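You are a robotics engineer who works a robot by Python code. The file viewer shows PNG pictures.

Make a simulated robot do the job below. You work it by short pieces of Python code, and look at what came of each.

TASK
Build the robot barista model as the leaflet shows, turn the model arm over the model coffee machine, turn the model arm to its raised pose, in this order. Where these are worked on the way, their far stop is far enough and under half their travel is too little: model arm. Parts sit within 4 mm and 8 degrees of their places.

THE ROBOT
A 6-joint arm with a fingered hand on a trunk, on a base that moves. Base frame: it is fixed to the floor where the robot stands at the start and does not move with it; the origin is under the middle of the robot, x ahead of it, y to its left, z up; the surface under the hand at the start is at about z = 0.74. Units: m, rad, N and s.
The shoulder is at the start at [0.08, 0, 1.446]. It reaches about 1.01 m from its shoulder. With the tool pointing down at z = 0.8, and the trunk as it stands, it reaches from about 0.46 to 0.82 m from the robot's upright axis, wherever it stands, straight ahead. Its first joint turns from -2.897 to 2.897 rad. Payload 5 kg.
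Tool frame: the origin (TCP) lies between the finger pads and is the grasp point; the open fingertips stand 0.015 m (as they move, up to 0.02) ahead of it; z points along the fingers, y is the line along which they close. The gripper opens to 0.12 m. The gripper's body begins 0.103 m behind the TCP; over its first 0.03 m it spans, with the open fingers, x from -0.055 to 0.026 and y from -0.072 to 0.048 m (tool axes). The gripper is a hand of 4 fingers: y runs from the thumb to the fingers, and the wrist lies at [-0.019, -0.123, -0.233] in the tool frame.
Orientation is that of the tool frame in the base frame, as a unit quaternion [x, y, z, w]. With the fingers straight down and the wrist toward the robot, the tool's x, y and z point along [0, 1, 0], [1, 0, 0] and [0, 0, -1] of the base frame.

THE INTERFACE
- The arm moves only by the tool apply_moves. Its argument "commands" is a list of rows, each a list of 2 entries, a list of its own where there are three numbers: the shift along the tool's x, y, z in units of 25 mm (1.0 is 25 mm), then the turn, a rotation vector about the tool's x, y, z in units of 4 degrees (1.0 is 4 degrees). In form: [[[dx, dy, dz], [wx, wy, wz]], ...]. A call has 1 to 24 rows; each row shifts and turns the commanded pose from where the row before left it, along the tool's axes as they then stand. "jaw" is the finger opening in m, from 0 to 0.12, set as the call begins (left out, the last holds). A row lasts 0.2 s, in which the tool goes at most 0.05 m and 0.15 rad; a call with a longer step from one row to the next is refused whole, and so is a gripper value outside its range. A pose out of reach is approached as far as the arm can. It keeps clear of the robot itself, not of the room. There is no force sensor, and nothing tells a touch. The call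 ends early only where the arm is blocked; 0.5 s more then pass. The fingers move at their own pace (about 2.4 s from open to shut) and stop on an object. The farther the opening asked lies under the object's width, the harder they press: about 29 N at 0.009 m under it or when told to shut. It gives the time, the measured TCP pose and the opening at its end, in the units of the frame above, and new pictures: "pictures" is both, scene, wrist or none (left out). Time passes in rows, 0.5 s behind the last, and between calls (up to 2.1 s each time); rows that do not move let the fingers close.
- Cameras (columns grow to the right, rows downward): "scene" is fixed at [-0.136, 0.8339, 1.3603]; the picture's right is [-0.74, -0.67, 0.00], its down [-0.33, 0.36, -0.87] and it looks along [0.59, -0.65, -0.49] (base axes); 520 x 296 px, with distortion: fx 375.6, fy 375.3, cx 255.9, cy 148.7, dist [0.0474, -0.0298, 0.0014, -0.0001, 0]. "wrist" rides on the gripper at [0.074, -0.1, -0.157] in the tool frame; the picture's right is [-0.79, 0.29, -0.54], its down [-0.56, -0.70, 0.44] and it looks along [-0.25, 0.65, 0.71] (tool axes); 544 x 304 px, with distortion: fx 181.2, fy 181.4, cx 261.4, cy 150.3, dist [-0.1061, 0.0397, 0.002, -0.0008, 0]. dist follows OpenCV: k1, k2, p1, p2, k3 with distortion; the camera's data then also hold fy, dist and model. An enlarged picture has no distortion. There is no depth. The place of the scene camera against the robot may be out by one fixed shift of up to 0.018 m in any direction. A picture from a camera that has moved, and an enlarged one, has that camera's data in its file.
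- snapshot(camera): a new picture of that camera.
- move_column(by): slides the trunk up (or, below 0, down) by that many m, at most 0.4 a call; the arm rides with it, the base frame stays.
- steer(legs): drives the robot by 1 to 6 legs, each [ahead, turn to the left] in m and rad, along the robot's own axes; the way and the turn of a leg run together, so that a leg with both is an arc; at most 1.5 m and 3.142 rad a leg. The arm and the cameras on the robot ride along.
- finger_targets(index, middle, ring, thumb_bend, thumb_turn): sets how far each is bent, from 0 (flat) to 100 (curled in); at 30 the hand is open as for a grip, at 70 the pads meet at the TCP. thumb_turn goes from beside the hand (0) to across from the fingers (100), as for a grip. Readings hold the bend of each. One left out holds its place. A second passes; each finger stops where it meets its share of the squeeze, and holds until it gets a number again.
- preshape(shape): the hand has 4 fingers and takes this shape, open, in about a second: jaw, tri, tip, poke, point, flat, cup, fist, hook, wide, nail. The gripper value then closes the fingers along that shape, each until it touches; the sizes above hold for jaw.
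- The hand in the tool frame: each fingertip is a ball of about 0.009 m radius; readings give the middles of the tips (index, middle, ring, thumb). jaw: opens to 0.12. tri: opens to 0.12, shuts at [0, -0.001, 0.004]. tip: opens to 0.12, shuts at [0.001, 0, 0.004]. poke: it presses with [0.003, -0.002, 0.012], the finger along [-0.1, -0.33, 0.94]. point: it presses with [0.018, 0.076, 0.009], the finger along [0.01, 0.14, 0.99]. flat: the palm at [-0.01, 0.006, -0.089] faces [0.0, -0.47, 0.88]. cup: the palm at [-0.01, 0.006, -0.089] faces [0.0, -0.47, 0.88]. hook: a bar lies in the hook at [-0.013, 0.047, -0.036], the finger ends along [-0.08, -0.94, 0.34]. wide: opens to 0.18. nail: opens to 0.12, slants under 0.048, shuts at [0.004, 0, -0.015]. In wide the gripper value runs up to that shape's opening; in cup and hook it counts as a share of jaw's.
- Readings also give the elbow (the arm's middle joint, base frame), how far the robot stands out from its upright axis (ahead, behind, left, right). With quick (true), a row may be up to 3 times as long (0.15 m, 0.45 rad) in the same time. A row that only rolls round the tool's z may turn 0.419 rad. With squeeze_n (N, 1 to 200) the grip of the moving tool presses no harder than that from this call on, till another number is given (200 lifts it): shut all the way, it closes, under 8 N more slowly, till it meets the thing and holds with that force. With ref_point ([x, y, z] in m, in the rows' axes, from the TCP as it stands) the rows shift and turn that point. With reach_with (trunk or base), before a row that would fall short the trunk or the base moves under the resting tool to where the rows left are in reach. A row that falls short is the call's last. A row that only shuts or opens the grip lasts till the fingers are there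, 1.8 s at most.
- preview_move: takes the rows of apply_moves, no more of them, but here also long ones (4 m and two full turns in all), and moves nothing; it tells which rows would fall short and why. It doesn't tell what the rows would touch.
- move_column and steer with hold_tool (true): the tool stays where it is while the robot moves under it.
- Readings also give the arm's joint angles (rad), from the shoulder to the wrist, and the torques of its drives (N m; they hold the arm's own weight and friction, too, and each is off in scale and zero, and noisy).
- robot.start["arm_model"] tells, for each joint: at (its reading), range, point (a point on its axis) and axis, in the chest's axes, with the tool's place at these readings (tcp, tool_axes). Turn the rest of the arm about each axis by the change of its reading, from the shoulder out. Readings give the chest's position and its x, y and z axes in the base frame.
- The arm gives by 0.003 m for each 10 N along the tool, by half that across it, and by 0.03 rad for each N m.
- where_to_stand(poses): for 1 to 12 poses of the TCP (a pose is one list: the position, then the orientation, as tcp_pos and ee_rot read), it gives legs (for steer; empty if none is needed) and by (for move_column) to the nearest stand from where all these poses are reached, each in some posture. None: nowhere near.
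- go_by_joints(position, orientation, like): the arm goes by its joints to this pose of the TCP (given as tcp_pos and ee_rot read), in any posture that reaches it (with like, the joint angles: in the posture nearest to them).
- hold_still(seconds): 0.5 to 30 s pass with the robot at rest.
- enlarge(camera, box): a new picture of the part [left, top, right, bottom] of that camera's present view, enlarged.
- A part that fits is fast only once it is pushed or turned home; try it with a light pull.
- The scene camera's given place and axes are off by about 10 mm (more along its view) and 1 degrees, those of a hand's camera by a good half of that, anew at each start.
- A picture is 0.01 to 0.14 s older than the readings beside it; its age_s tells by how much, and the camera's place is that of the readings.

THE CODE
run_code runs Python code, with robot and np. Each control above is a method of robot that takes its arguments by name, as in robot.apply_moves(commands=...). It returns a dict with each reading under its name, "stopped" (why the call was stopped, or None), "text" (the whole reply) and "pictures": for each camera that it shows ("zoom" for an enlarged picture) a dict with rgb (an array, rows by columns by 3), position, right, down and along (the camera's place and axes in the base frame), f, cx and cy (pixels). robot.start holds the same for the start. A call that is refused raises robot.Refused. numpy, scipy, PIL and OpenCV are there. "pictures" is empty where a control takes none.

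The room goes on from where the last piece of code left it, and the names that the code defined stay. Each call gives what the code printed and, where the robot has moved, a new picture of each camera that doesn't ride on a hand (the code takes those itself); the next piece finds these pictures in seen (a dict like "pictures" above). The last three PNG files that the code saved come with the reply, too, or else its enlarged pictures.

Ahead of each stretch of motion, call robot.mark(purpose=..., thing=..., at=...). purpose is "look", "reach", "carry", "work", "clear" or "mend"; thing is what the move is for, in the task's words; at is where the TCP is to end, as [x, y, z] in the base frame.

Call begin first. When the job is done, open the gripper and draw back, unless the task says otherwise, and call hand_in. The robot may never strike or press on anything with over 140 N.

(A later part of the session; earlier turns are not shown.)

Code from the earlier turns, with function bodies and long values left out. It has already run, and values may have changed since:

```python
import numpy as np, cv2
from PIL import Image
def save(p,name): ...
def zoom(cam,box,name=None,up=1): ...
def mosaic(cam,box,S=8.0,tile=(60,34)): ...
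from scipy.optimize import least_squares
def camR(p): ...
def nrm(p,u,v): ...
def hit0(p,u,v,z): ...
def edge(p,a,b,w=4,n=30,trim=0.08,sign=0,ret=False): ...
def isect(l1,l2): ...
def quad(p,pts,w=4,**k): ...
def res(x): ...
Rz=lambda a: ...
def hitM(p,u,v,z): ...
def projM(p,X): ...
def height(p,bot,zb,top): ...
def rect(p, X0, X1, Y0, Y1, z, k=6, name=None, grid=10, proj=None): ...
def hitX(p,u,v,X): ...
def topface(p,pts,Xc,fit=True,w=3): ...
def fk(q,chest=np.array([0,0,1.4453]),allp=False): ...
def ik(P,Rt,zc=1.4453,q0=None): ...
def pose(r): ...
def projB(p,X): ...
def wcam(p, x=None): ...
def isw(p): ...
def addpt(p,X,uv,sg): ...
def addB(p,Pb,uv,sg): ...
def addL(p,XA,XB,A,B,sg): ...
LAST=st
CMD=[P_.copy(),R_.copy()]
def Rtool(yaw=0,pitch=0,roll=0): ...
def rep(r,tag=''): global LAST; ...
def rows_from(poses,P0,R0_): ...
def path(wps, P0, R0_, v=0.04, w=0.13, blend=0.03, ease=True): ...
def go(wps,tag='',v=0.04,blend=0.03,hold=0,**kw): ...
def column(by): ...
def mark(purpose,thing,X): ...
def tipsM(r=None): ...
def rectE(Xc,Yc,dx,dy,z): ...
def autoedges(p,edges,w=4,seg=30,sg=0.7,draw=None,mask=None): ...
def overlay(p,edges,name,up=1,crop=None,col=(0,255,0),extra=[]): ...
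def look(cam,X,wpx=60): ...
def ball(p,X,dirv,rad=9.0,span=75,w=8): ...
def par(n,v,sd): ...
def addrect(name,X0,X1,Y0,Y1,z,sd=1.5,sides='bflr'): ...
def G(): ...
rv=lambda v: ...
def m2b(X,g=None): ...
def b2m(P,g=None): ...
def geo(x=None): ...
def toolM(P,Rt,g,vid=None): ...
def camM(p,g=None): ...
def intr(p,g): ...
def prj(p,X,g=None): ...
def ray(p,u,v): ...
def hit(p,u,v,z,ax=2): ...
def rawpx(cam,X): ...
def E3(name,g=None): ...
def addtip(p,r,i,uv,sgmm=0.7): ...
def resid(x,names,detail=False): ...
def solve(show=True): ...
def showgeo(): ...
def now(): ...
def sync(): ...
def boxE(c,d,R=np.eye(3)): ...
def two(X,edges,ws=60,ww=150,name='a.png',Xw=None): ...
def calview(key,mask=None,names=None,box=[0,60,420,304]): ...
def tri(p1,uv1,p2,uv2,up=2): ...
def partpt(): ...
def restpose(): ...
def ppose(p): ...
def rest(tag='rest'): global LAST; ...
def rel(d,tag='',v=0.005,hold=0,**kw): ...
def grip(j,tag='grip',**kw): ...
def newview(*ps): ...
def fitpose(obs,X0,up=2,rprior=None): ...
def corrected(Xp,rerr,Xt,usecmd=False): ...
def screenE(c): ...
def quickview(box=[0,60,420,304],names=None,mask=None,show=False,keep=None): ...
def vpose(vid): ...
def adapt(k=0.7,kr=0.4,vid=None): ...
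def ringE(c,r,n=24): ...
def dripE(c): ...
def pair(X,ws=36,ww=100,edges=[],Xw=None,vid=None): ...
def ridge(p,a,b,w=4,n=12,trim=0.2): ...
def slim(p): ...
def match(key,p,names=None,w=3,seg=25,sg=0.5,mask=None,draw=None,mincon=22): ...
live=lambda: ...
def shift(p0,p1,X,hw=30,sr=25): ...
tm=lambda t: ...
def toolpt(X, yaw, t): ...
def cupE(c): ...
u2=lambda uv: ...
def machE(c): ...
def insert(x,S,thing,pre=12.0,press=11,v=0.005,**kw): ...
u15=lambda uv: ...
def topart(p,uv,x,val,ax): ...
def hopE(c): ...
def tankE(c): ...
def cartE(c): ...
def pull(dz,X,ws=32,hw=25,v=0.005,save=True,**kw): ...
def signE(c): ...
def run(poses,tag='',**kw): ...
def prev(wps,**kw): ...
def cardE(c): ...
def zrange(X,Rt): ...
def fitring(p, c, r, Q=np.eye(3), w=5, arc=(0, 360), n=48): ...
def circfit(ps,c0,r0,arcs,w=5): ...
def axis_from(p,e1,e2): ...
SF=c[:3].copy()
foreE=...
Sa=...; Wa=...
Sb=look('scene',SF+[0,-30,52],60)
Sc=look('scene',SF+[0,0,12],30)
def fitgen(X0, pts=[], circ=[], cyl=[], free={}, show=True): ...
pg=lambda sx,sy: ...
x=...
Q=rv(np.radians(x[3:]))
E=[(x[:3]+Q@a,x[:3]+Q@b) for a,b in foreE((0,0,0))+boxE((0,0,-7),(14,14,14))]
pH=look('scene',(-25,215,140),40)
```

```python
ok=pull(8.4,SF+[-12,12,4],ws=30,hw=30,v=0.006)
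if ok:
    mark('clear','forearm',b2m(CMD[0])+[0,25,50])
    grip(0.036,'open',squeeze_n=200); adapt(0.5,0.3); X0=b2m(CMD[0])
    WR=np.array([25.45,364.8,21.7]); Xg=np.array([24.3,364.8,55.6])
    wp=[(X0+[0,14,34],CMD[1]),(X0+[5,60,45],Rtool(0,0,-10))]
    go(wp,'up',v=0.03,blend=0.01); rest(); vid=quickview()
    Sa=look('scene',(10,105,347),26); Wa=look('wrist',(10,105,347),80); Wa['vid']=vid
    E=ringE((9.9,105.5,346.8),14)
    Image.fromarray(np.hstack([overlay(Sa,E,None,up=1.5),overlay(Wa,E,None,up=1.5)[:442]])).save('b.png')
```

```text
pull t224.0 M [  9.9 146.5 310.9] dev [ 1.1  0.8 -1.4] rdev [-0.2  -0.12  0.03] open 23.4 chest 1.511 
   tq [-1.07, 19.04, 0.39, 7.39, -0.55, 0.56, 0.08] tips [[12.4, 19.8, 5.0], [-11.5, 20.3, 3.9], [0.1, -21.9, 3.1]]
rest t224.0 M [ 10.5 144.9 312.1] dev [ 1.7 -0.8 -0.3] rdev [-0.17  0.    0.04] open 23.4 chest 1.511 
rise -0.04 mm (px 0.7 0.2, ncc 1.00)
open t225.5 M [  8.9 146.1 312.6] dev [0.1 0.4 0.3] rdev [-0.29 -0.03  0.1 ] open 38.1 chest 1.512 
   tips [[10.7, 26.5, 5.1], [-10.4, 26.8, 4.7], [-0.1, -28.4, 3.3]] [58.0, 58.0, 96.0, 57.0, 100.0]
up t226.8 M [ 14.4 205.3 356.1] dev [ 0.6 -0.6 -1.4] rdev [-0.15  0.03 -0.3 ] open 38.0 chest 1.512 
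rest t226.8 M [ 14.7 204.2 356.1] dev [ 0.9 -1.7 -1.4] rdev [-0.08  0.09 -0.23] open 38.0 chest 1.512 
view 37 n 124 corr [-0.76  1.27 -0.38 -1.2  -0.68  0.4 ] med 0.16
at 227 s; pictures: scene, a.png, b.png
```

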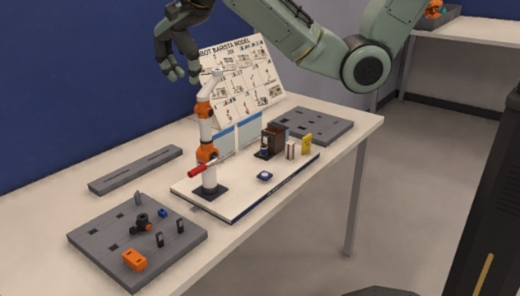

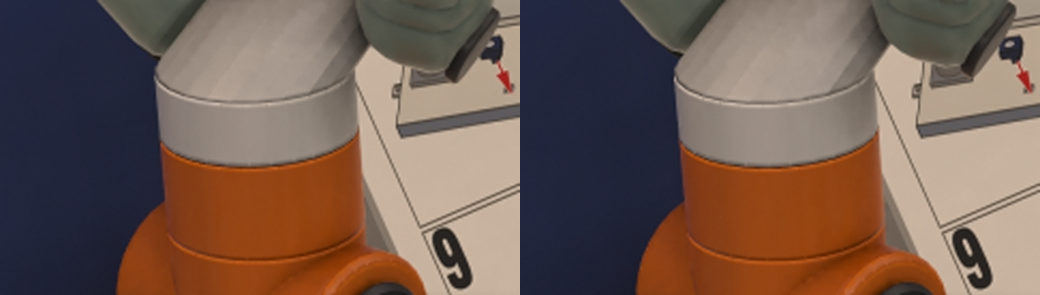

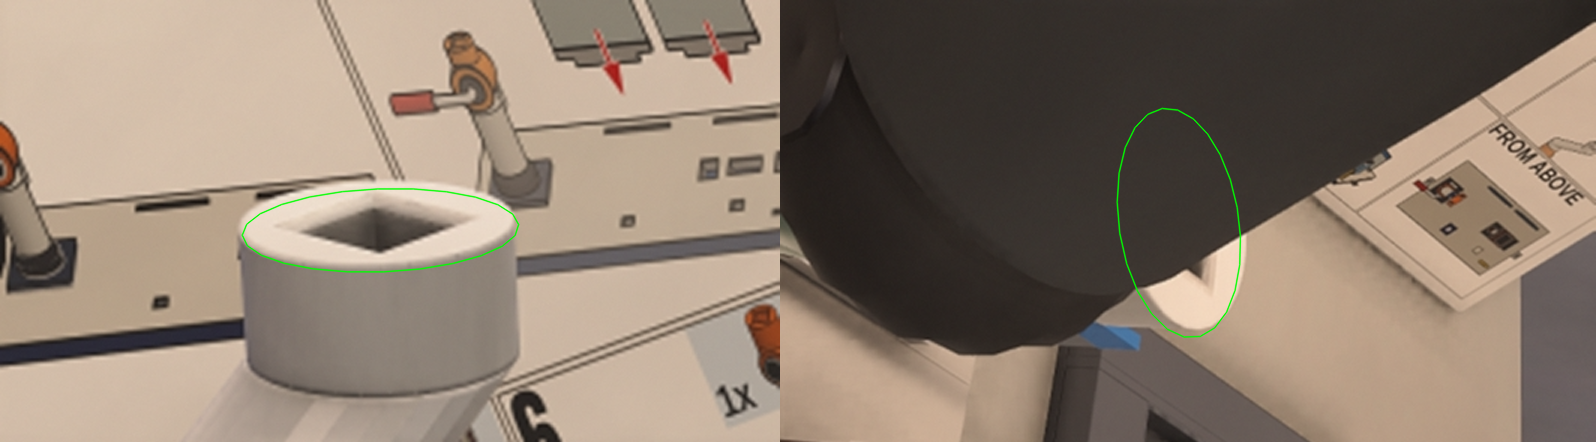

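```python
SW=hit(Sa,*u15((378,224)),9.9,0); print(SW); adapt(0.8,0.5,vid)
X0=b2m(CMD[0])
wp=[(X0+[3,60,-20],Rtool(0,0,-6)),(Xg+[0,0,70],Rtool()),(Xg+[0,0,24],Rtool())]
t=prev(wp+[(Xg,Rtool())]); print(t)
if 'every row' in t:
    mark('reach','wrist',Xg); go(wp,'reach',v=0.045,blend=0.015,jaw=0.038); rest()
    vid=quickview(); print(vpose(vid)[0],b2m(CMD[0]))
    def wrE(c): c=np.array(c,float); return ringE(c+[0,0,34],13)+rectE(c[0],c[1],15,15,c[2]+34)+rectE(c[0],c[1]+28.6,11.4,11.4,c[2]+19.2)
    Sa=look('scene',WR+[0,0,35],50); Wa=look('wrist',WR+[0,8,25],120); Wa['vid']=vid
    Image.fromarray(np.hstack([overlay(Sa,wrE(WR),None,up=1.5),overlay(Wa,wrE(WR),None,up=1.5)[:442]])).save('a.png')
```

```text
[  9.9    105.7728 347.4267]
every row is in reach
reach t229.0 M [ 23.9 367.3  81.7] dev [-0.4  2.5  2.1] rdev [-0.01 -0.32 -0.31] open 39.4 chest 1.512 
rest t229.0 M [ 25.2 365.7  80.1] dev [0.9 0.9 0.5] rdev [-0.04 -0.21 -0.34] open 39.4 chest 1.512 
view 38 n 19 corr [ 0.51  0.74 -0.08  0.18 -0.16  2.53] med 0.1
[ 25.7125 366.4254  80.0486] [ 24.3 364.8  79.6]
at 229 s; pictures: scene, a.png
```

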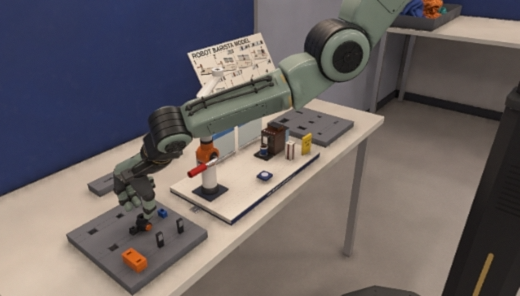

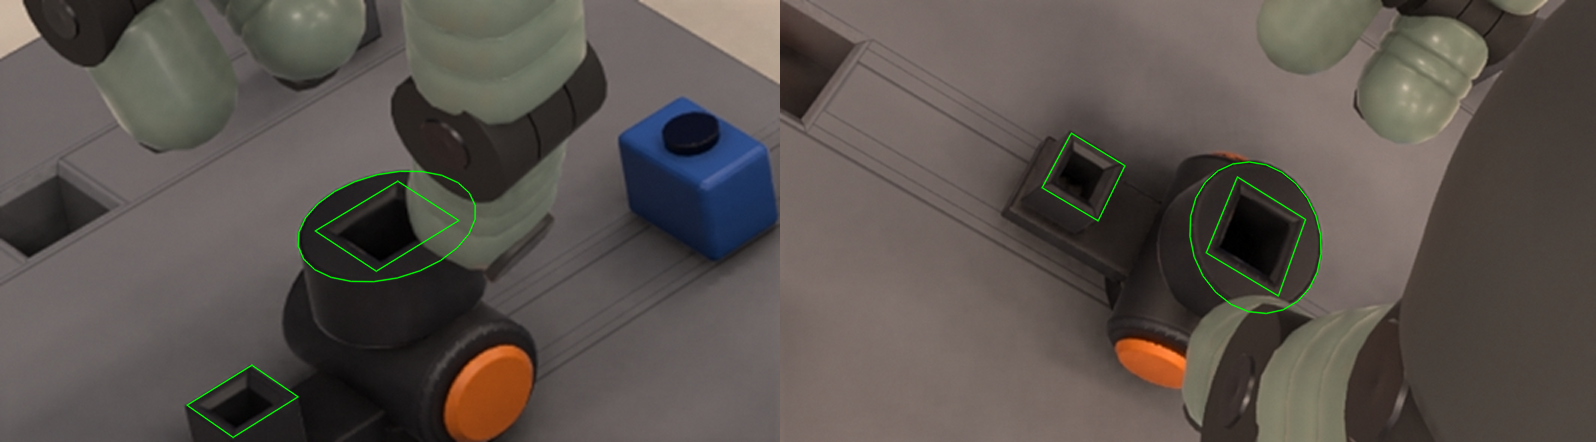

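```python
adapt(0.85,0.5,vid)
go([(Xg,Rtool())],'down',v=0.012)
grip(0.0,'close',squeeze_n=18); rest()
Xg=b2m(CMD[0]); Rg=CMD[1].copy(); off=Xg-WR
mark('carry','wrist',SW+off)
go([(Xg+[0,0,18],Rg)],'lift',v=0.009)
Sg,Wg=two(WR+[0,0,35],wrE(WR+[0,0,18]),ws=50,ww=120,name='c.png')
column(0.03)
wp=[(Xg+[0,-20,150],Rg),(SW+off+[5,110,28],Rg),(SW+off+[0,0,27],Rg),(SW+off+[0,0,19],Rg)]
t=prev(wp+[(SW+off-[0,0,10],Rg)]); print(t)
if 'every row' in t:
    go(wp,'carry',v=0.042,blend=0.012); rest(); print(LAST['fingertips'])
    vid=quickview()
    Sa,Wa=pair(SW+[0,5,26],ws=56,ww=120,vid=vid,edges=[])
```

```text
down t230.1 M [ 24.5 365.4  56.6] dev [0.2 0.6 1. ] rdev [ 0.07 -0.25  0.26] open 39.4 chest 1.512 
close t232.0 M [ 24.8 365.   56.5] dev [0.5 0.2 0.9] rdev [-0.01 -0.32  0.26] open 17.4 chest 1.512 
   tips [[11.9, 15.9, 4.8], [-10.9, 15.8, 5.9], [0.0, -18.7, 2.9]] [65.0, 66.0, 99.0, 63.0, 100.0]
rest t232.0 M [ 22.7 364.1  55.6] dev [-1.6 -0.7 -0. ] rdev [ 0.04 -0.14  0.19] open 17.4 chest 1.512 
lift t233.1 M [ 22.9 364.9  74.2] dev [-1.4  0.1  0.6] rdev [-0.01 -0.32  0.26] open 17.5 chest 1.512 
col t234.1 M [ 24.  364.6 103.6] dev [-0.3 -0.2  0. ] rdev [ 0.07 -0.25  0.26] open 17.5 chest 1.541 
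every row is in reach
carry t237.2 M [  9.  105.8 399.4] dev [ 0.2  0.1 -0.9] rdev [ 0.07 -0.25  0.34] open 17.1 chest 1.541 
rest t237.2 M [  8.1 104.6 398.8] dev [-0.6 -1.2 -1.5] rdev [ 0.2  -0.11  0.25] open 17.1 chest 1.541 
[[0.0119, 0.0159, 0.0048], [-0.011, 0.0147, 0.0044], [-0.0345, -0.005, -0.0778], [0.0009, -0.0206, 0.0031]]
view 39 n 138 corr [-0.23 -0.16  0.41 -1.7  -2.98  1.09] med 0.15
at 237 s; pictures: scene, c.png, a.png, b.png
```

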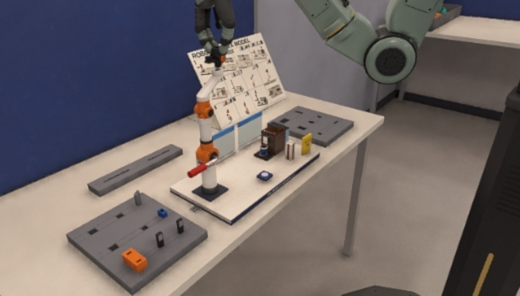

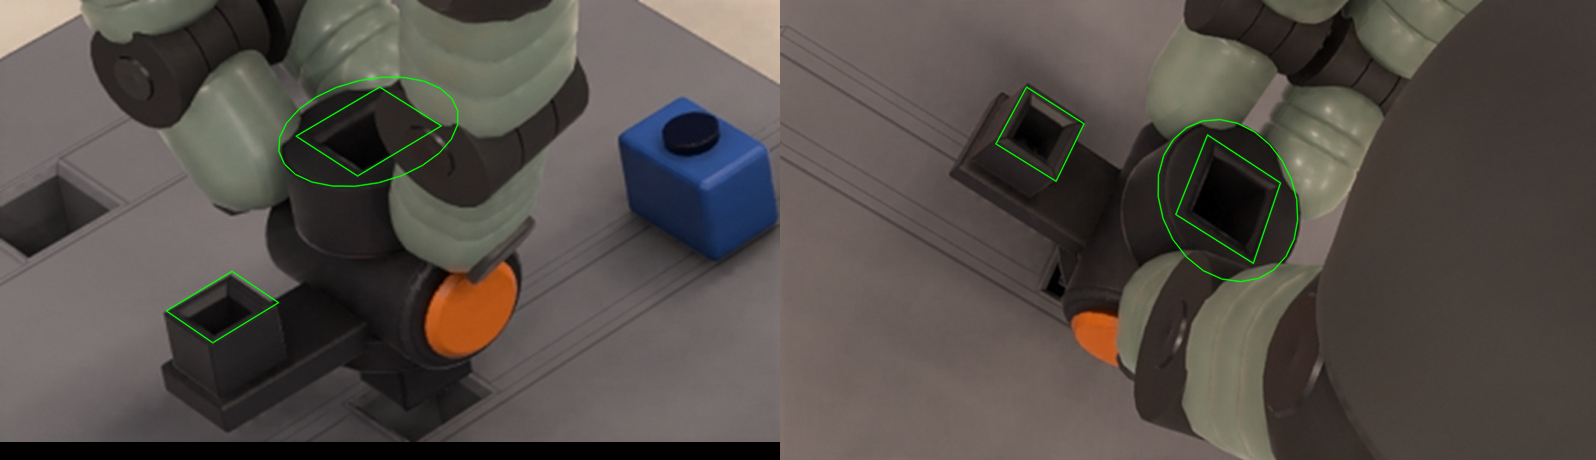

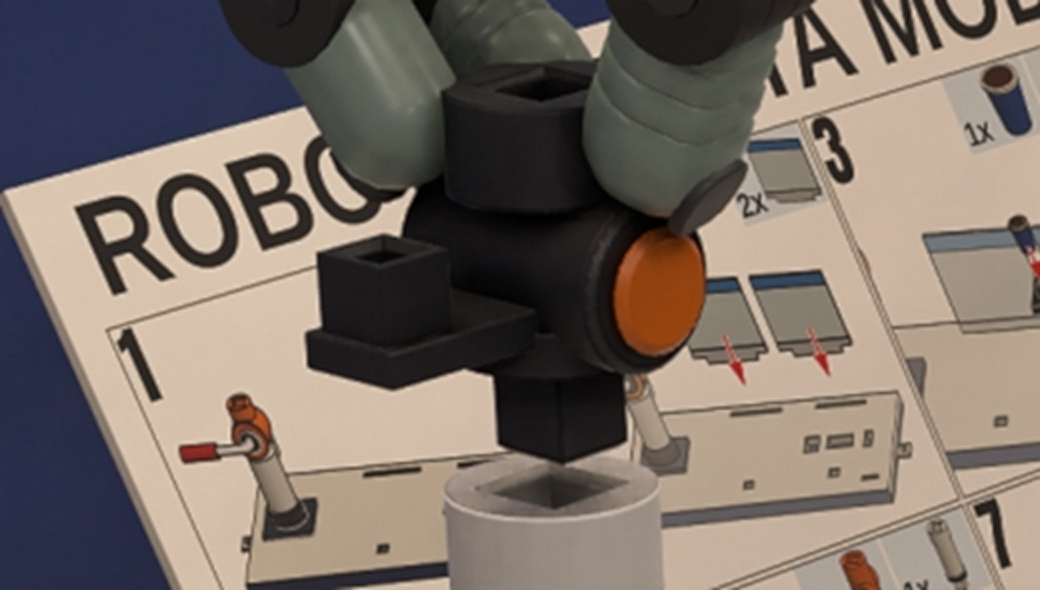

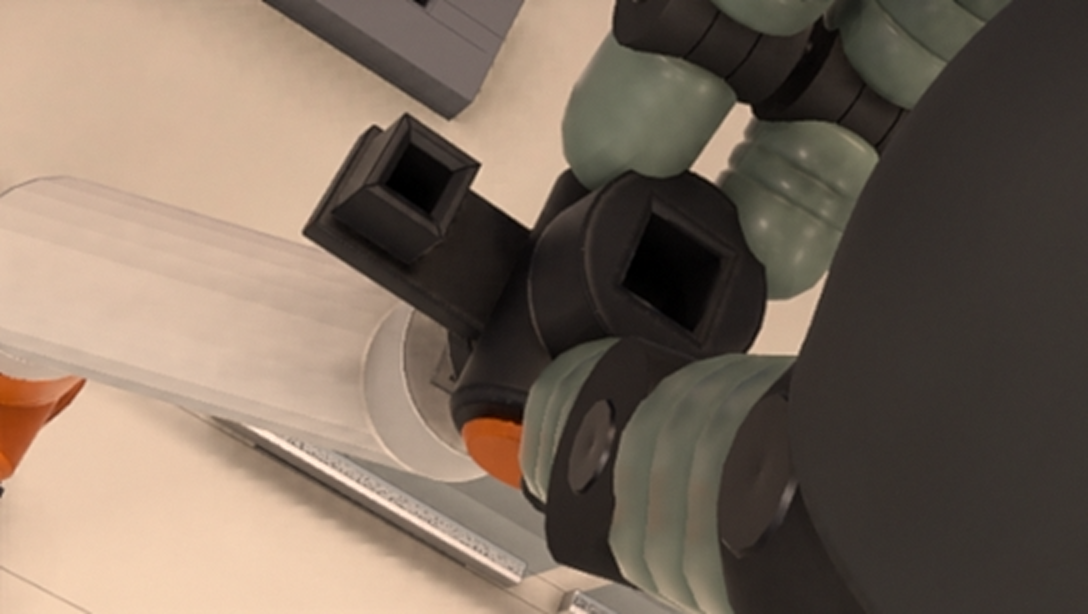

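View a.png

```text
The path a.png is not an absolute path, it should start with `/`. Maybe you meant /a.png?
```

```python
import inspect
import os
print(os.getcwd())
obs=[(Sa,(318,253),(5.7,28.6+5.7,19.2)),(Sa,(386,234),(5.7,28.6-5.7,19.2)),(Sa,(449,249),(-5.7,28.6-5.7,19.2)),(Sa,(382,268),(-5.7,28.6+5.7,19.2)),
(Sa,(660,292),(-19.7,0,11.4)),(Sa,(545,85),(0,0,34)),
(Wa,(407,113),(5.7,28.6+5.7,19.2)),(Wa,(480,164),(5.7,28.6-5.7,19.2)),(Wa,(441,234),(-5.7,28.6-5.7,19.2)),(Wa,(365,185),(-5.7,28.6+5.7,19.2)),(Wa,(677,266),(0,0,34))]
x=fitpose(obs,(9,105,366))
Image.fromarray(overlay(Sa,[],None,up=2)).save('a.png');Image.fromarray(overlay(Wa,[],None,up=2)).save('b.png')
```

```text
/workdir/runs/start0
pose [  7.47 106.4  365.75   0.19   0.39  -1.89] res [-0.2 -0.1 -0.3 -0.1 -0.3 -0.1 -0.4 -0.   0.  -0.1 -0.6  0.2  0.   0.1  0.3  0.2  0.2  0.9 -0.1  0.4 -0.1  0.4]
at 237 s; pictures: a.png, b.png
```

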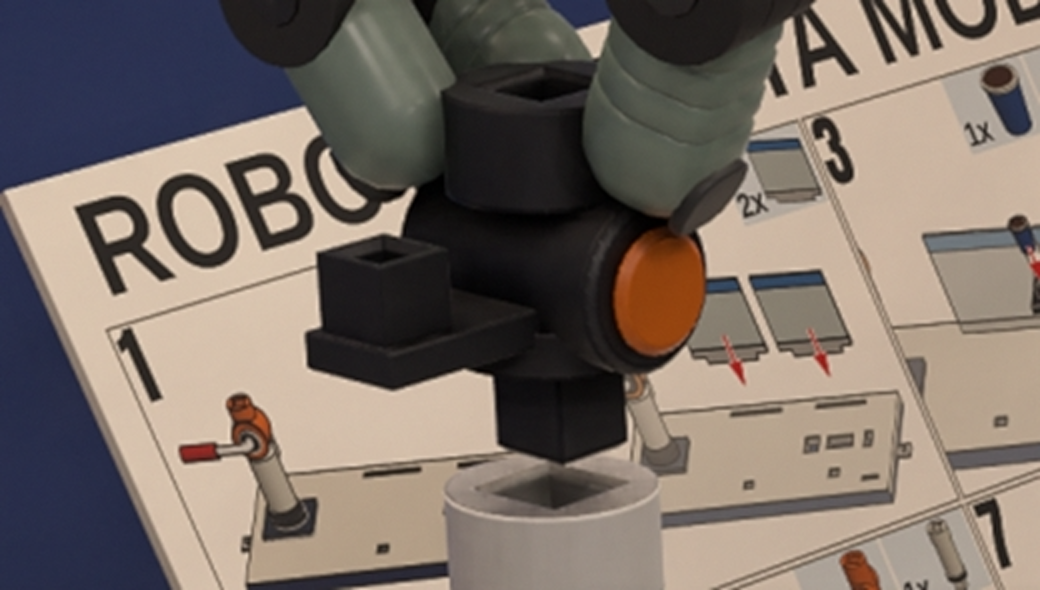

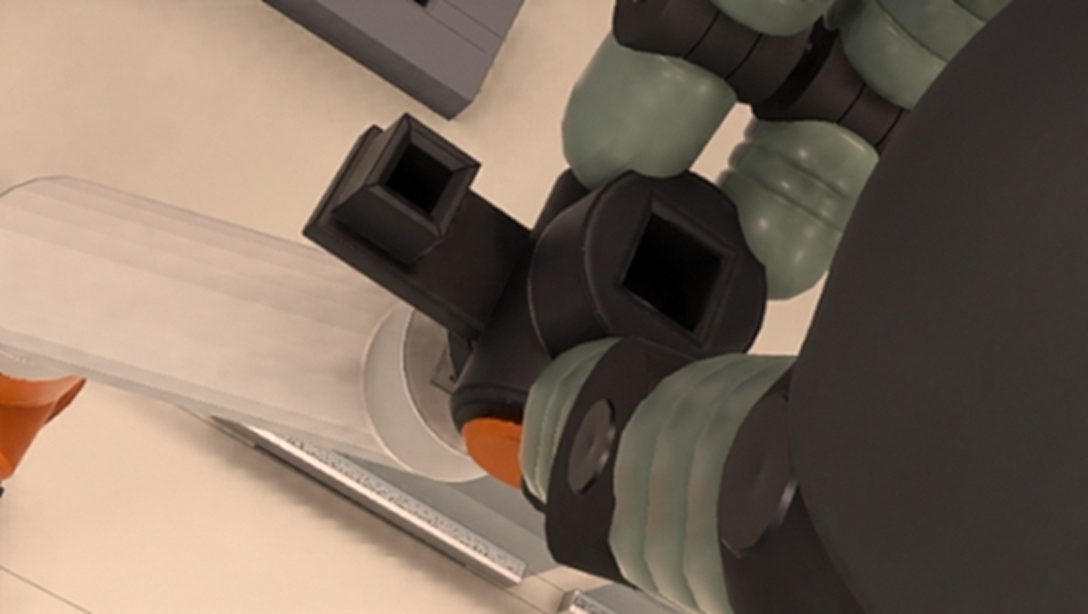

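```python
for uv in [(499,444),(563,464),(627,440)]:
    print([topart(Sa,uv,x,z,2).round(1).tolist() for z in (-12,-13,-14)])
for uv in [(480,491),(556,509),(628,478)]:
    print(hit(Sa,*u2(uv),347.4,2).round(1))
print(hit(Wa,*u2((432,381)),347.4,2).round(1))
# forearm top circle
for uv in [(444,494),(662,490),(553,520)]:
    print(hit(Sa,*u2(uv),347.4,2).round(1))
print(SW)
E=ringE(np.array(SW),13) if True else []
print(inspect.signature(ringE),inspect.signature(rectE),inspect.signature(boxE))
```

```text
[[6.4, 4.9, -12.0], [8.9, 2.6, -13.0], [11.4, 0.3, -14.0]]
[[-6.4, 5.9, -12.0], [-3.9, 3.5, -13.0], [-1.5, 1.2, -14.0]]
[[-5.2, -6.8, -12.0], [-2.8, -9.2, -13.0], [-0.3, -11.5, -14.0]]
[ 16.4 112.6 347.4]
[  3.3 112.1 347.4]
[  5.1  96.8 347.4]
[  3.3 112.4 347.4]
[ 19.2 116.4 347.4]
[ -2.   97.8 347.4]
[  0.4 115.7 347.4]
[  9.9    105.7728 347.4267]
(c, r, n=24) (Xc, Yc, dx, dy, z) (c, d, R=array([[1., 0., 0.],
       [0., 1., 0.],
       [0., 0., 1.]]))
at 237 s; pictures: none, as the robot has not moved
```

```python
pH=look('scene',(-25,215,140),40)
insert(x,SW,'wrist piece',pre=15,press=7)
print(shift(pH,look('scene',(-25,215,140),40),(-25,225,140),hw=50))
vid=quickview()
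Sa,Wa=pair((9.9,112,362),36,100,[],None,vid)
```

```text
press t239.3 M [ 11.3 103.5 381.5] dev [ 0.3 -1.8  6.5] rdev [ 0.33 -0.42  0.15] open 17.5 chest 1.541 
  tq [-2.03, 10.23, 0.32, 2.34, 0.69, -0.13, 0.08] [[10.9, 15.8, 3.0], [-11.0, 14.7, 4.4], [0.9, -20.6, 3.1]]
rest t239.3 M [ 11.4 103.  381.3] dev [ 0.5 -2.3  6.3] rdev [ 0.42 -0.28  0.16] open 17.5 chest 1.541 
  expected seat TCP z 382.0
rise 0.01 mm (px -0.1 -0.1, ncc 1.00)
view 40 n 135 corr [-0.52  0.09 -0.88 -0.49 -1.41  0.65] med 0.17
at 239 s; pictures: scene, a.png, b.png
```

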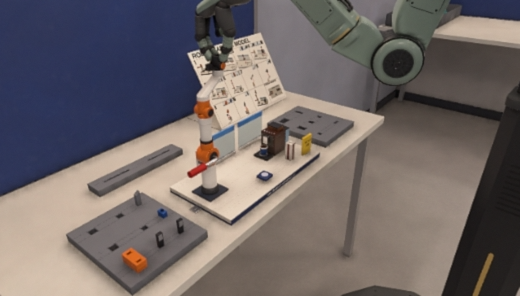

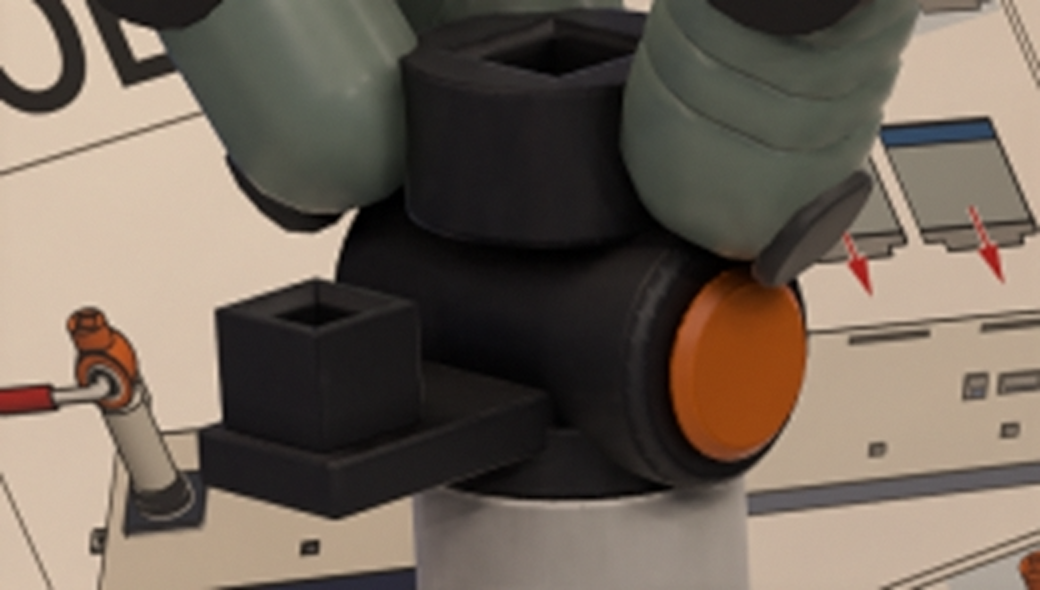

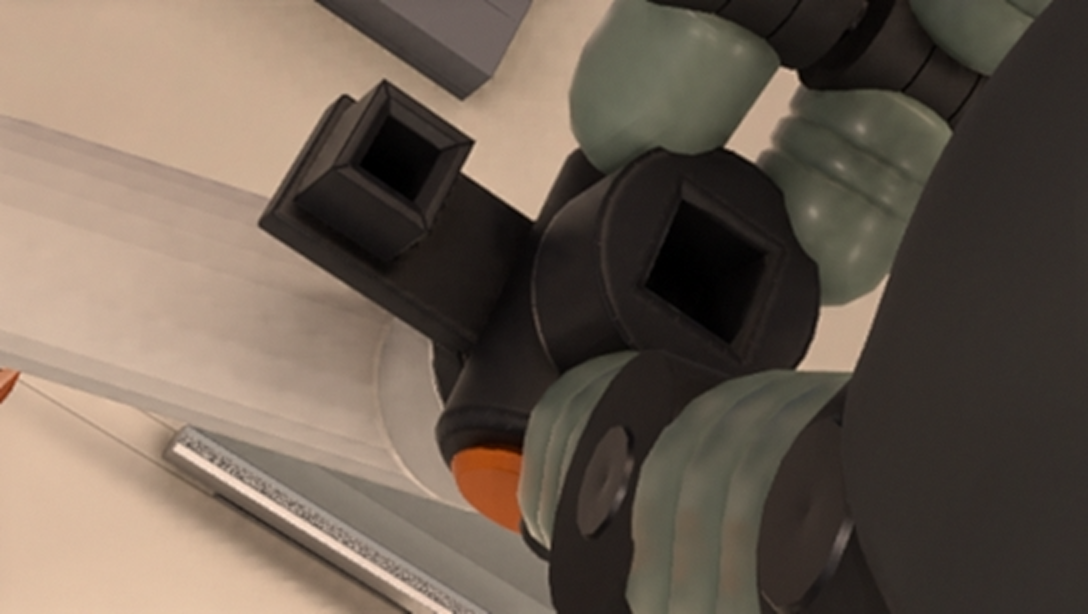

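```python
mark('work','wrist piece',b2m(CMD[0])+[0,0,8.3])
ok=pull(8.3,(9.9,128,360),ws=32,hw=40)
print(ok)
```

```text
pull t240.1 M [ 10.8 104.6 382.1] dev [-0.1 -0.7 -1.2] rdev [0.18 0.23 0.23] open 17.3 chest 1.541 
   tq [-1.8, 17.27, 0.01, 7.4, -0.01, 1.01, 0.24] tips [[12.0, 15.8, 4.7], [-11.0, 14.7, 4.4], [0.9, -20.6, 3.1]]
rest t240.1 M [ 11.2 103.3 381.2] dev [ 0.2 -2.  -2.2] rdev [0.15 0.28 0.21] open 17.3 chest 1.541 
rise -0.01 mm (px -3.0 0.2, ncc 0.98)
True
at 240 s; pictures: scene, a.png
```

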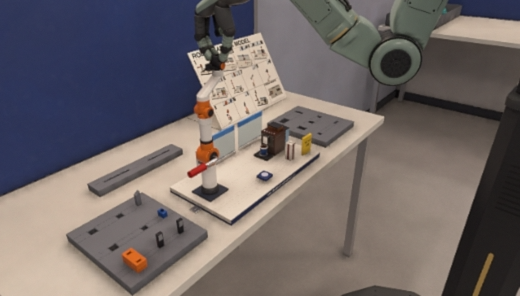

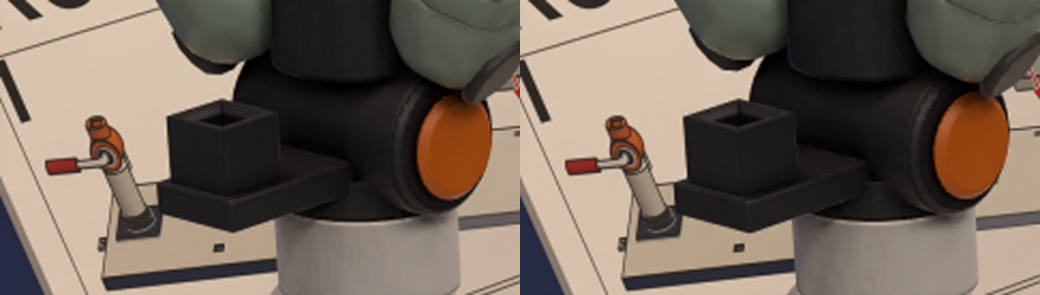

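```python
s1=look('scene',(25.3,309.7,30),30); s2=look('scene',(-55,446.7,33),44)
A=overlay(s1,boxE((25.3,309.7,29.3),(22,13,15.2)),None,up=1); B=overlay(s2,boxE((-55,446.7,32.9),(52,24,22.4)),None,up=1)
Image.fromarray(np.hstack([A,B])).save('a.png')
print(os.listdir('.'))
```

```text
['now.json', '.link', 'L.png', '.new', 'a.png', '.mark', 'c.png', '.shown', 'z1.png', 'printed.txt', 'w0.png', 'pics', 'b.png']
at 240 s; pictures: a.png
```

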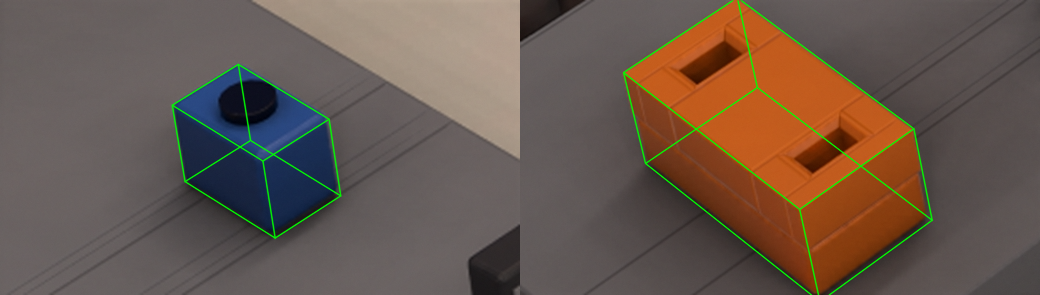

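View /workdir/runs/start0/L.png

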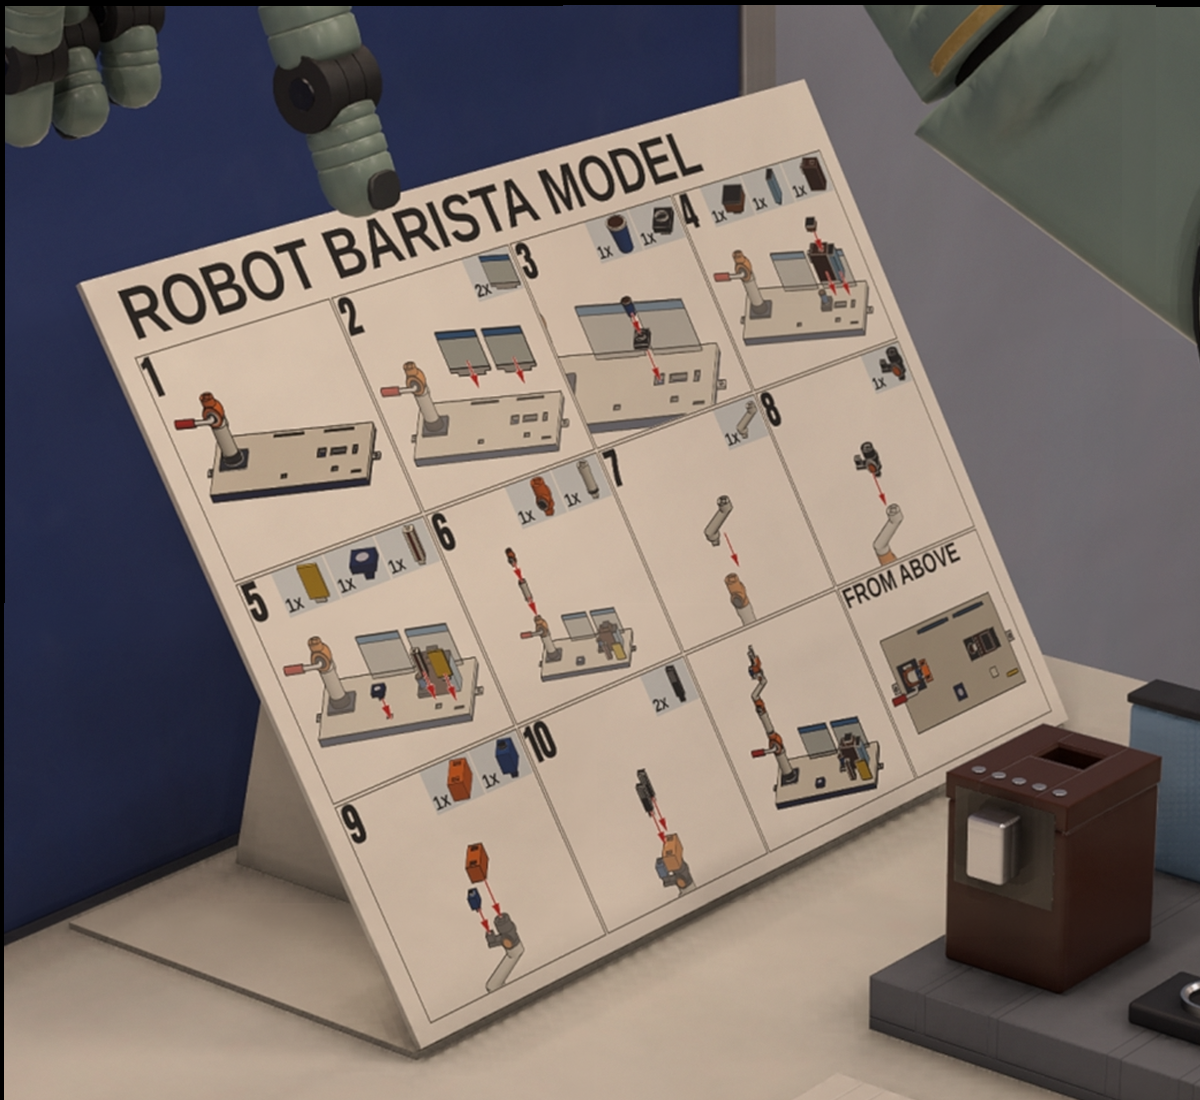

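```python
R0t=Rtool(0)
print(zrange((25.3,309.7,38),R0t),zrange((25.3,309.7,60),R0t),zrange((9.9,134.4,415),R0t),zrange((9.9,134.4,378),R0t))
wps=[((10.5,106,425),R0t),((18,230,425),R0t),((25.3,309.7,200),R0t),((25.3,309.7,75),R0t),((25.3,309.7,38),R0t)]
print(prev(wps))
print(LAST['text'])
```

```text
(np.float64(1.24), np.float64(1.54)) (np.float64(1.24), np.float64(1.56)) (np.float64(1.5), np.float64(1.56)) (np.float64(1.48), np.float64(1.56))
every row is in reach
clock: 240.1
tcp_pos: [0.5152, 0.2248, 1.1224]
ee_rot: [0.672, 0.74, 0.001, 0.001]
opening: 0.0173
shape: tri
bend: [65.0, 66.0, 100.0, 63.0, 100.0]
fingertips: [[0.012, 0.0158, 0.0047], [-0.011, 0.0147, 0.0044], [-0.0345, -0.005, -0.0778], [0.0009, -0.0206, 0.0031]]
joint angles: [-0.553, 0.148, 0.0, 2.201, -0.276, -1.744, 0.326]
joint torques: [-1.8, 17.27, 0.01, 7.4, -0.01, 1.01, 0.24]
elbow: [0.1635, 0.0534, 1.1442]
joints allow a turn about the tool's z of: [0.698, -1.571]
trunk travel left (down, up): [-0.82, 0.02]
robot x, y, heading: [-0.0008, 0.0019, 0.0]
stands out: [0.58, 0.296, 0.338, 0.338]
chest position: [0.0012, -0.0006, 1.5408]
chest axes: [[1.0, 0.0, -0.0006], [0.0, 1.0, -0.0001], [0.0006, 0.0001, 1.0]]
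at 240 s; pictures: scene
```

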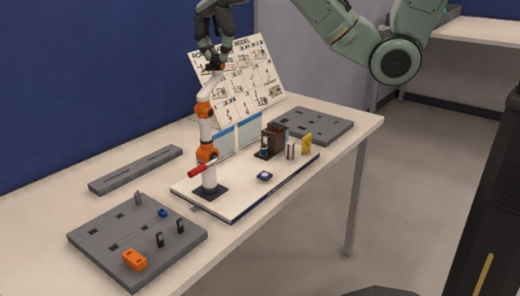

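```python
vid=quickview()
Sh,Wh=pair((-25,205,140),64,100,[],None,vid)
```

```text
view 41 n 136 corr [-0.76  0.81  0.37  0.2  -1.85  0.09] med 0.13
at 240 s; pictures: a.png, b.png
```

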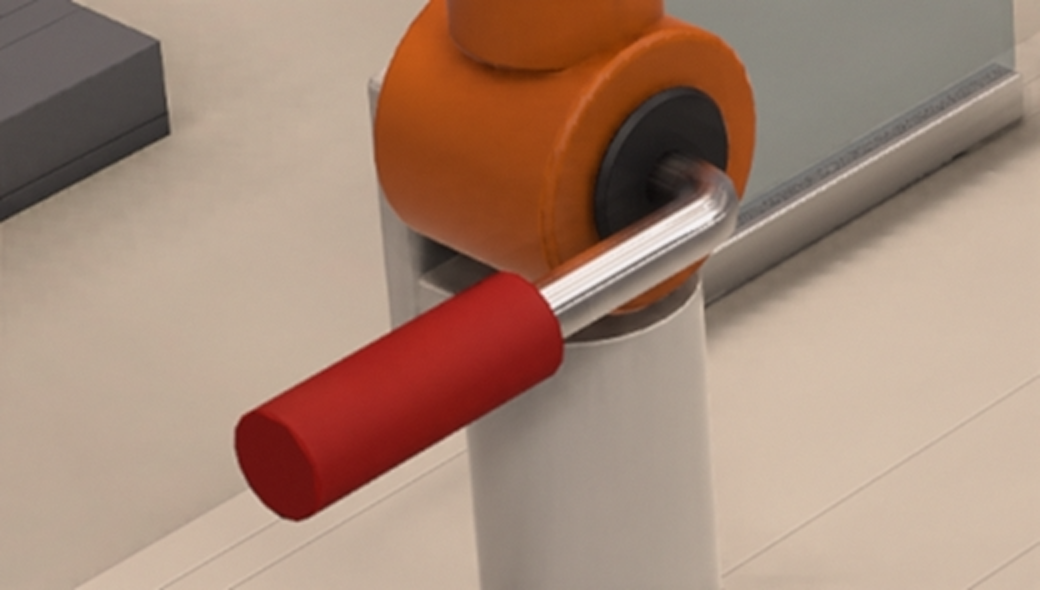

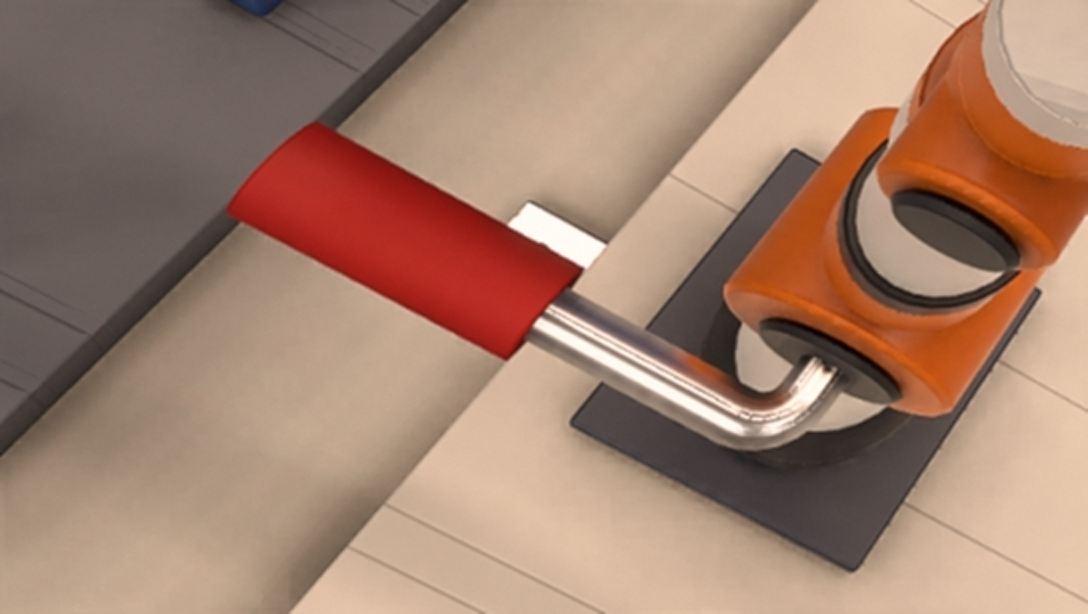

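```python
print('end',tri(Sh,(276,465),Wh,(272,168)))
print('grip start',tri(Sh,(525,322),Wh,(545,312)))
print('bend',tri(Sh,(712,203),Wh,(762,422)))
print('hub cap',tri(Sh,(664,174),Wh,(828,364)))
for uv in [(229,212),(317,123)]:
    print(hit(Wh,*u2(uv),141,2).round(1))
```

```text
end (array([-26.1, 254.9, 135.4]), 0.1)
grip start (array([-26. , 204.9, 135.6]), 0.7)
bend (array([-25.2, 163.3, 136.8]), 0.6)
hub cap (array([-11.8, 160. , 135.6]), 0.1)
[-35.2 253.4 141. ]
[-18.1 253.8 141. ]
at 240 s; pictures: none, as the robot has not moved
```

```python
for ro in (0,-8,-12):
    Rr=Rtool(0,0,ro)
    print(ro,(geo()[0].T@Rr)[:,2].round(2),zrange((25.3,309.7,38),Rr),zrange((25.3,309.7,60),Rr),zrange((9.9,134.4,415),Rr),zrange((9.9,134.4,378),Rr), '| finger',zrange((-55,321.7,58),Rr),zrange((27,105.8,462),Rr),zrange((-7,105.8,462),Rr))
Rr=Rtool(0,0,-12)
wps=[((10.5,106,425),R0t),((18,230,425),R0t),((25.3,312,230),Rr),((25.3,309.7,75),Rr),((25.3,309.7,38),Rr)]
print(prev(wps))
```

```text
0 [ 0.  0. -1.] (np.float64(1.24), np.float64(1.54)) (np.float64(1.24), np.float64(1.56)) (np.float64(1.5), np.float64(1.56)) (np.float64(1.48), np.float64(1.56)) | finger (np.float64(1.24), np.float64(1.56)) (np.float64(1.56), np.float64(1.56)) (np.float64(1.56), np.float64(1.56))
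-8 [-0.   -0.14 -0.99] (np.float64(1.24), np.float64(1.52)) (np.float64(1.24), np.float64(1.54)) (np.float64(1.52), np.float64(1.56)) (np.float64(1.48), np.float64(1.56)) | finger (np.float64(1.24), np.float64(1.56)) (np.float64(1.56), np.float64(1.56)) None
-12 [-0.   -0.21 -0.98] (np.float64(1.24), np.float64(1.5)) (np.float64(1.24), np.float64(1.52)) (np.float64(1.52), np.float64(1.56)) (np.float64(1.48), np.float64(1.56)) | finger (np.float64(1.24), np.float64(1.56)) (np.float64(1.56), np.float64(1.56)) None
would fall short: row 14 (row 14: the arm is stretched; short by 0.017 m and 0.0 rad; the last pose is in reach with the trunk moved by -0.1 m; with reach_with the robot looks for a place from which the rows are in reach)
at 240 s; pictures: scene
```

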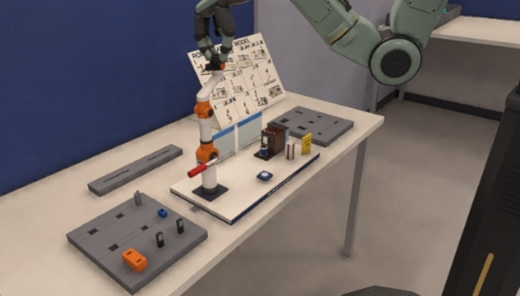

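```python
RC=Rtool(0,0,-10)
mark('clear','wrist piece',(10.5,106,420))
grip(0.042,'open',squeeze_n=200)
mark('reach','camera',(25.3,309.7,68))
go([((10.5,106,422),R0t),((16,200,422),R0t),((25.3,309.7,340),RC)],'over',v=0.045)
rep(robot.preshape(shape='tip'),'shape')
column(-0.06)
go([((25.3,309.7,68),RC)],'down',v=0.045,jaw=0.040,hold=1)
rest()
vid=quickview()
Sa,Wa=pair((25.3,309.7,42),44,100,boxE((25.3,309.7,29.3),(22,13,15.2)),None,vid)
print(LAST['fingertips'],vpose(vid)[0])
```

```text
open t241.7 M [ 10.1 105.8 382.2] dev [-0.9  0.5 -1.1] rdev [0.18 0.23 0.23] open 42.2 chest 1.542 
   tips [[12.4, 29.4, 4.8], [-10.8, 30.2, 5.0], [0.1, -31.2, 2.4]] [56.0, 56.0, 95.0, 55.0, 100.0]
over t243.8 M [ 24.  309.4 340.4] dev [-1.3 -0.3  0.4] rdev [0.27 0.29 0.  ] open 42.6 chest 1.542 
shape t244.7 M [ 23.9 309.2 340.3] dev [-1.4 -0.5  0.3] rdev [0.26 0.13 0.02] open 111.1 chest 1.542 
col t246.0 M [ 24.2 309.1 280.9] dev [-1.1 -0.6  0.9] rdev [0.42 0.12 0.02] open 115.9 chest 1.480 
down t247.9 M [ 24.3 309.   69.2] dev [-1.  -0.7  1.2] rdev [0.18 0.05 0.02] open 38.9 chest 1.480 
rest t247.9 M [ 25.  307.8  68.1] dev [-0.3 -1.9  0.1] rdev [0.24 0.11 0.02] open 38.9 chest 1.480 
view 42 n 28 corr [-0.66  0.04 -0.24 -0.55 -0.88  0.13] med 0.16
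[[0.0009, 0.028, 0.0047], [-0.0122, -0.0034, -0.0556], [-0.0335, -0.0077, -0.0648], [-0.0002, -0.0306, 0.0034]] [ 24.3228 307.8499  67.9104]
at 248 s; pictures: scene, a.png, b.png
```

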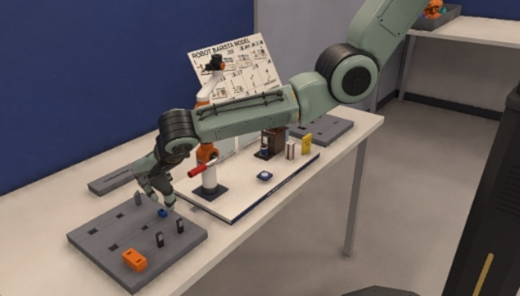

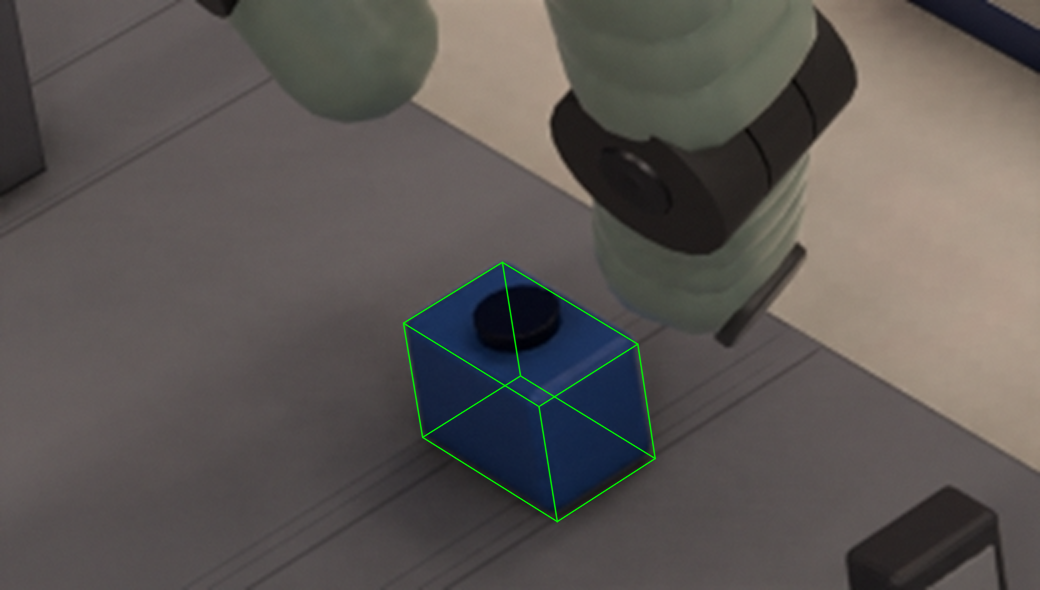

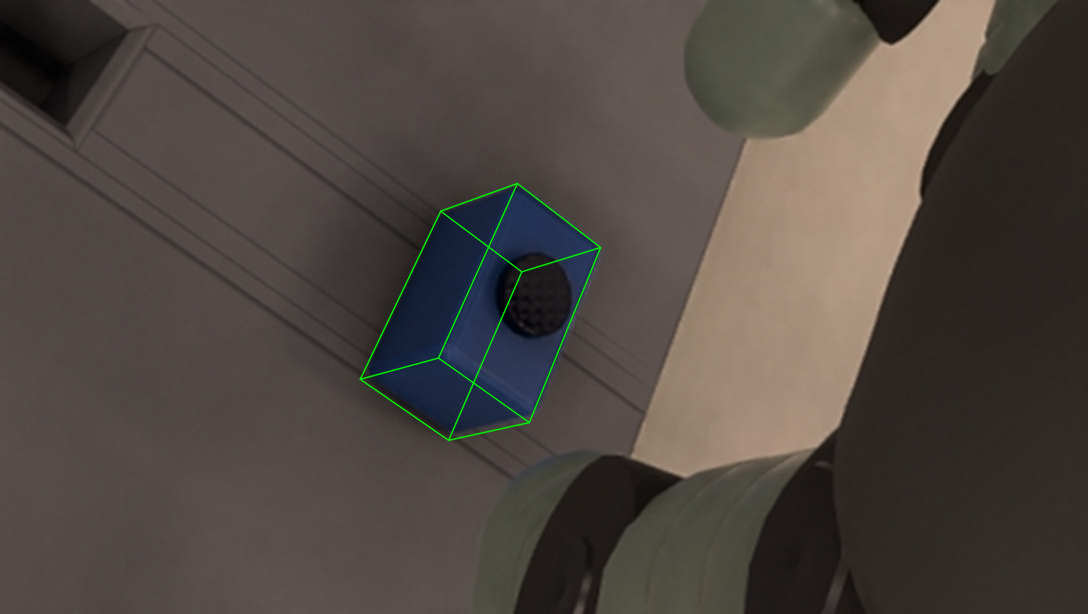

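```python
mark('reach','camera',(25.8,310.4,38))
go([((26.6,311.5,38.2),RC)],'down',v=0.015,hold=1)
grip(0.0,'grip',squeeze_n=18)
rest()
vid=quickview()
Sa,Wa=pair((25.3,309.7,36),36,90,boxE((25.3,309.7,29.3),(22,13,15.2)),None,vid)
print(LAST['fingertips'],vpose(vid)[0])
```

```text
down t249.0 M [ 25.  311.   37.9] dev [-1.6 -0.5 -0.3] rdev [0.18 0.05 0.02] open 37.6 chest 1.480 
grip t250.7 M [ 24.8 311.   37.9] dev [-1.8 -0.5 -0.3] rdev [0.18 0.05 0.02] open 15.8 chest 1.480 
   tips [[1.8, 17.9, 5.4], [-10.2, -4.9, -63.0], [0.6, -16.5, 2.7]] [63.0, 97.0, 99.0, 65.0, 100.0]
rest t250.7 M [ 25.8 310.1  38.2] dev [-0.8 -1.4  0. ] rdev [0.15 0.15 0.02] open 15.8 chest 1.480 
view 43 n 23 corr [-0.29 -0.01 -0.09  0.26 -1.61  0.14] med 0.13
[[0.0018, 0.0179, 0.0054], [-0.0102, -0.0049, -0.063], [-0.0332, -0.0079, -0.0715], [0.0006, -0.0165, 0.0027]] [ 25.5434 310.1391  38.1391]
at 251 s; pictures: scene, a.png, b.png
```

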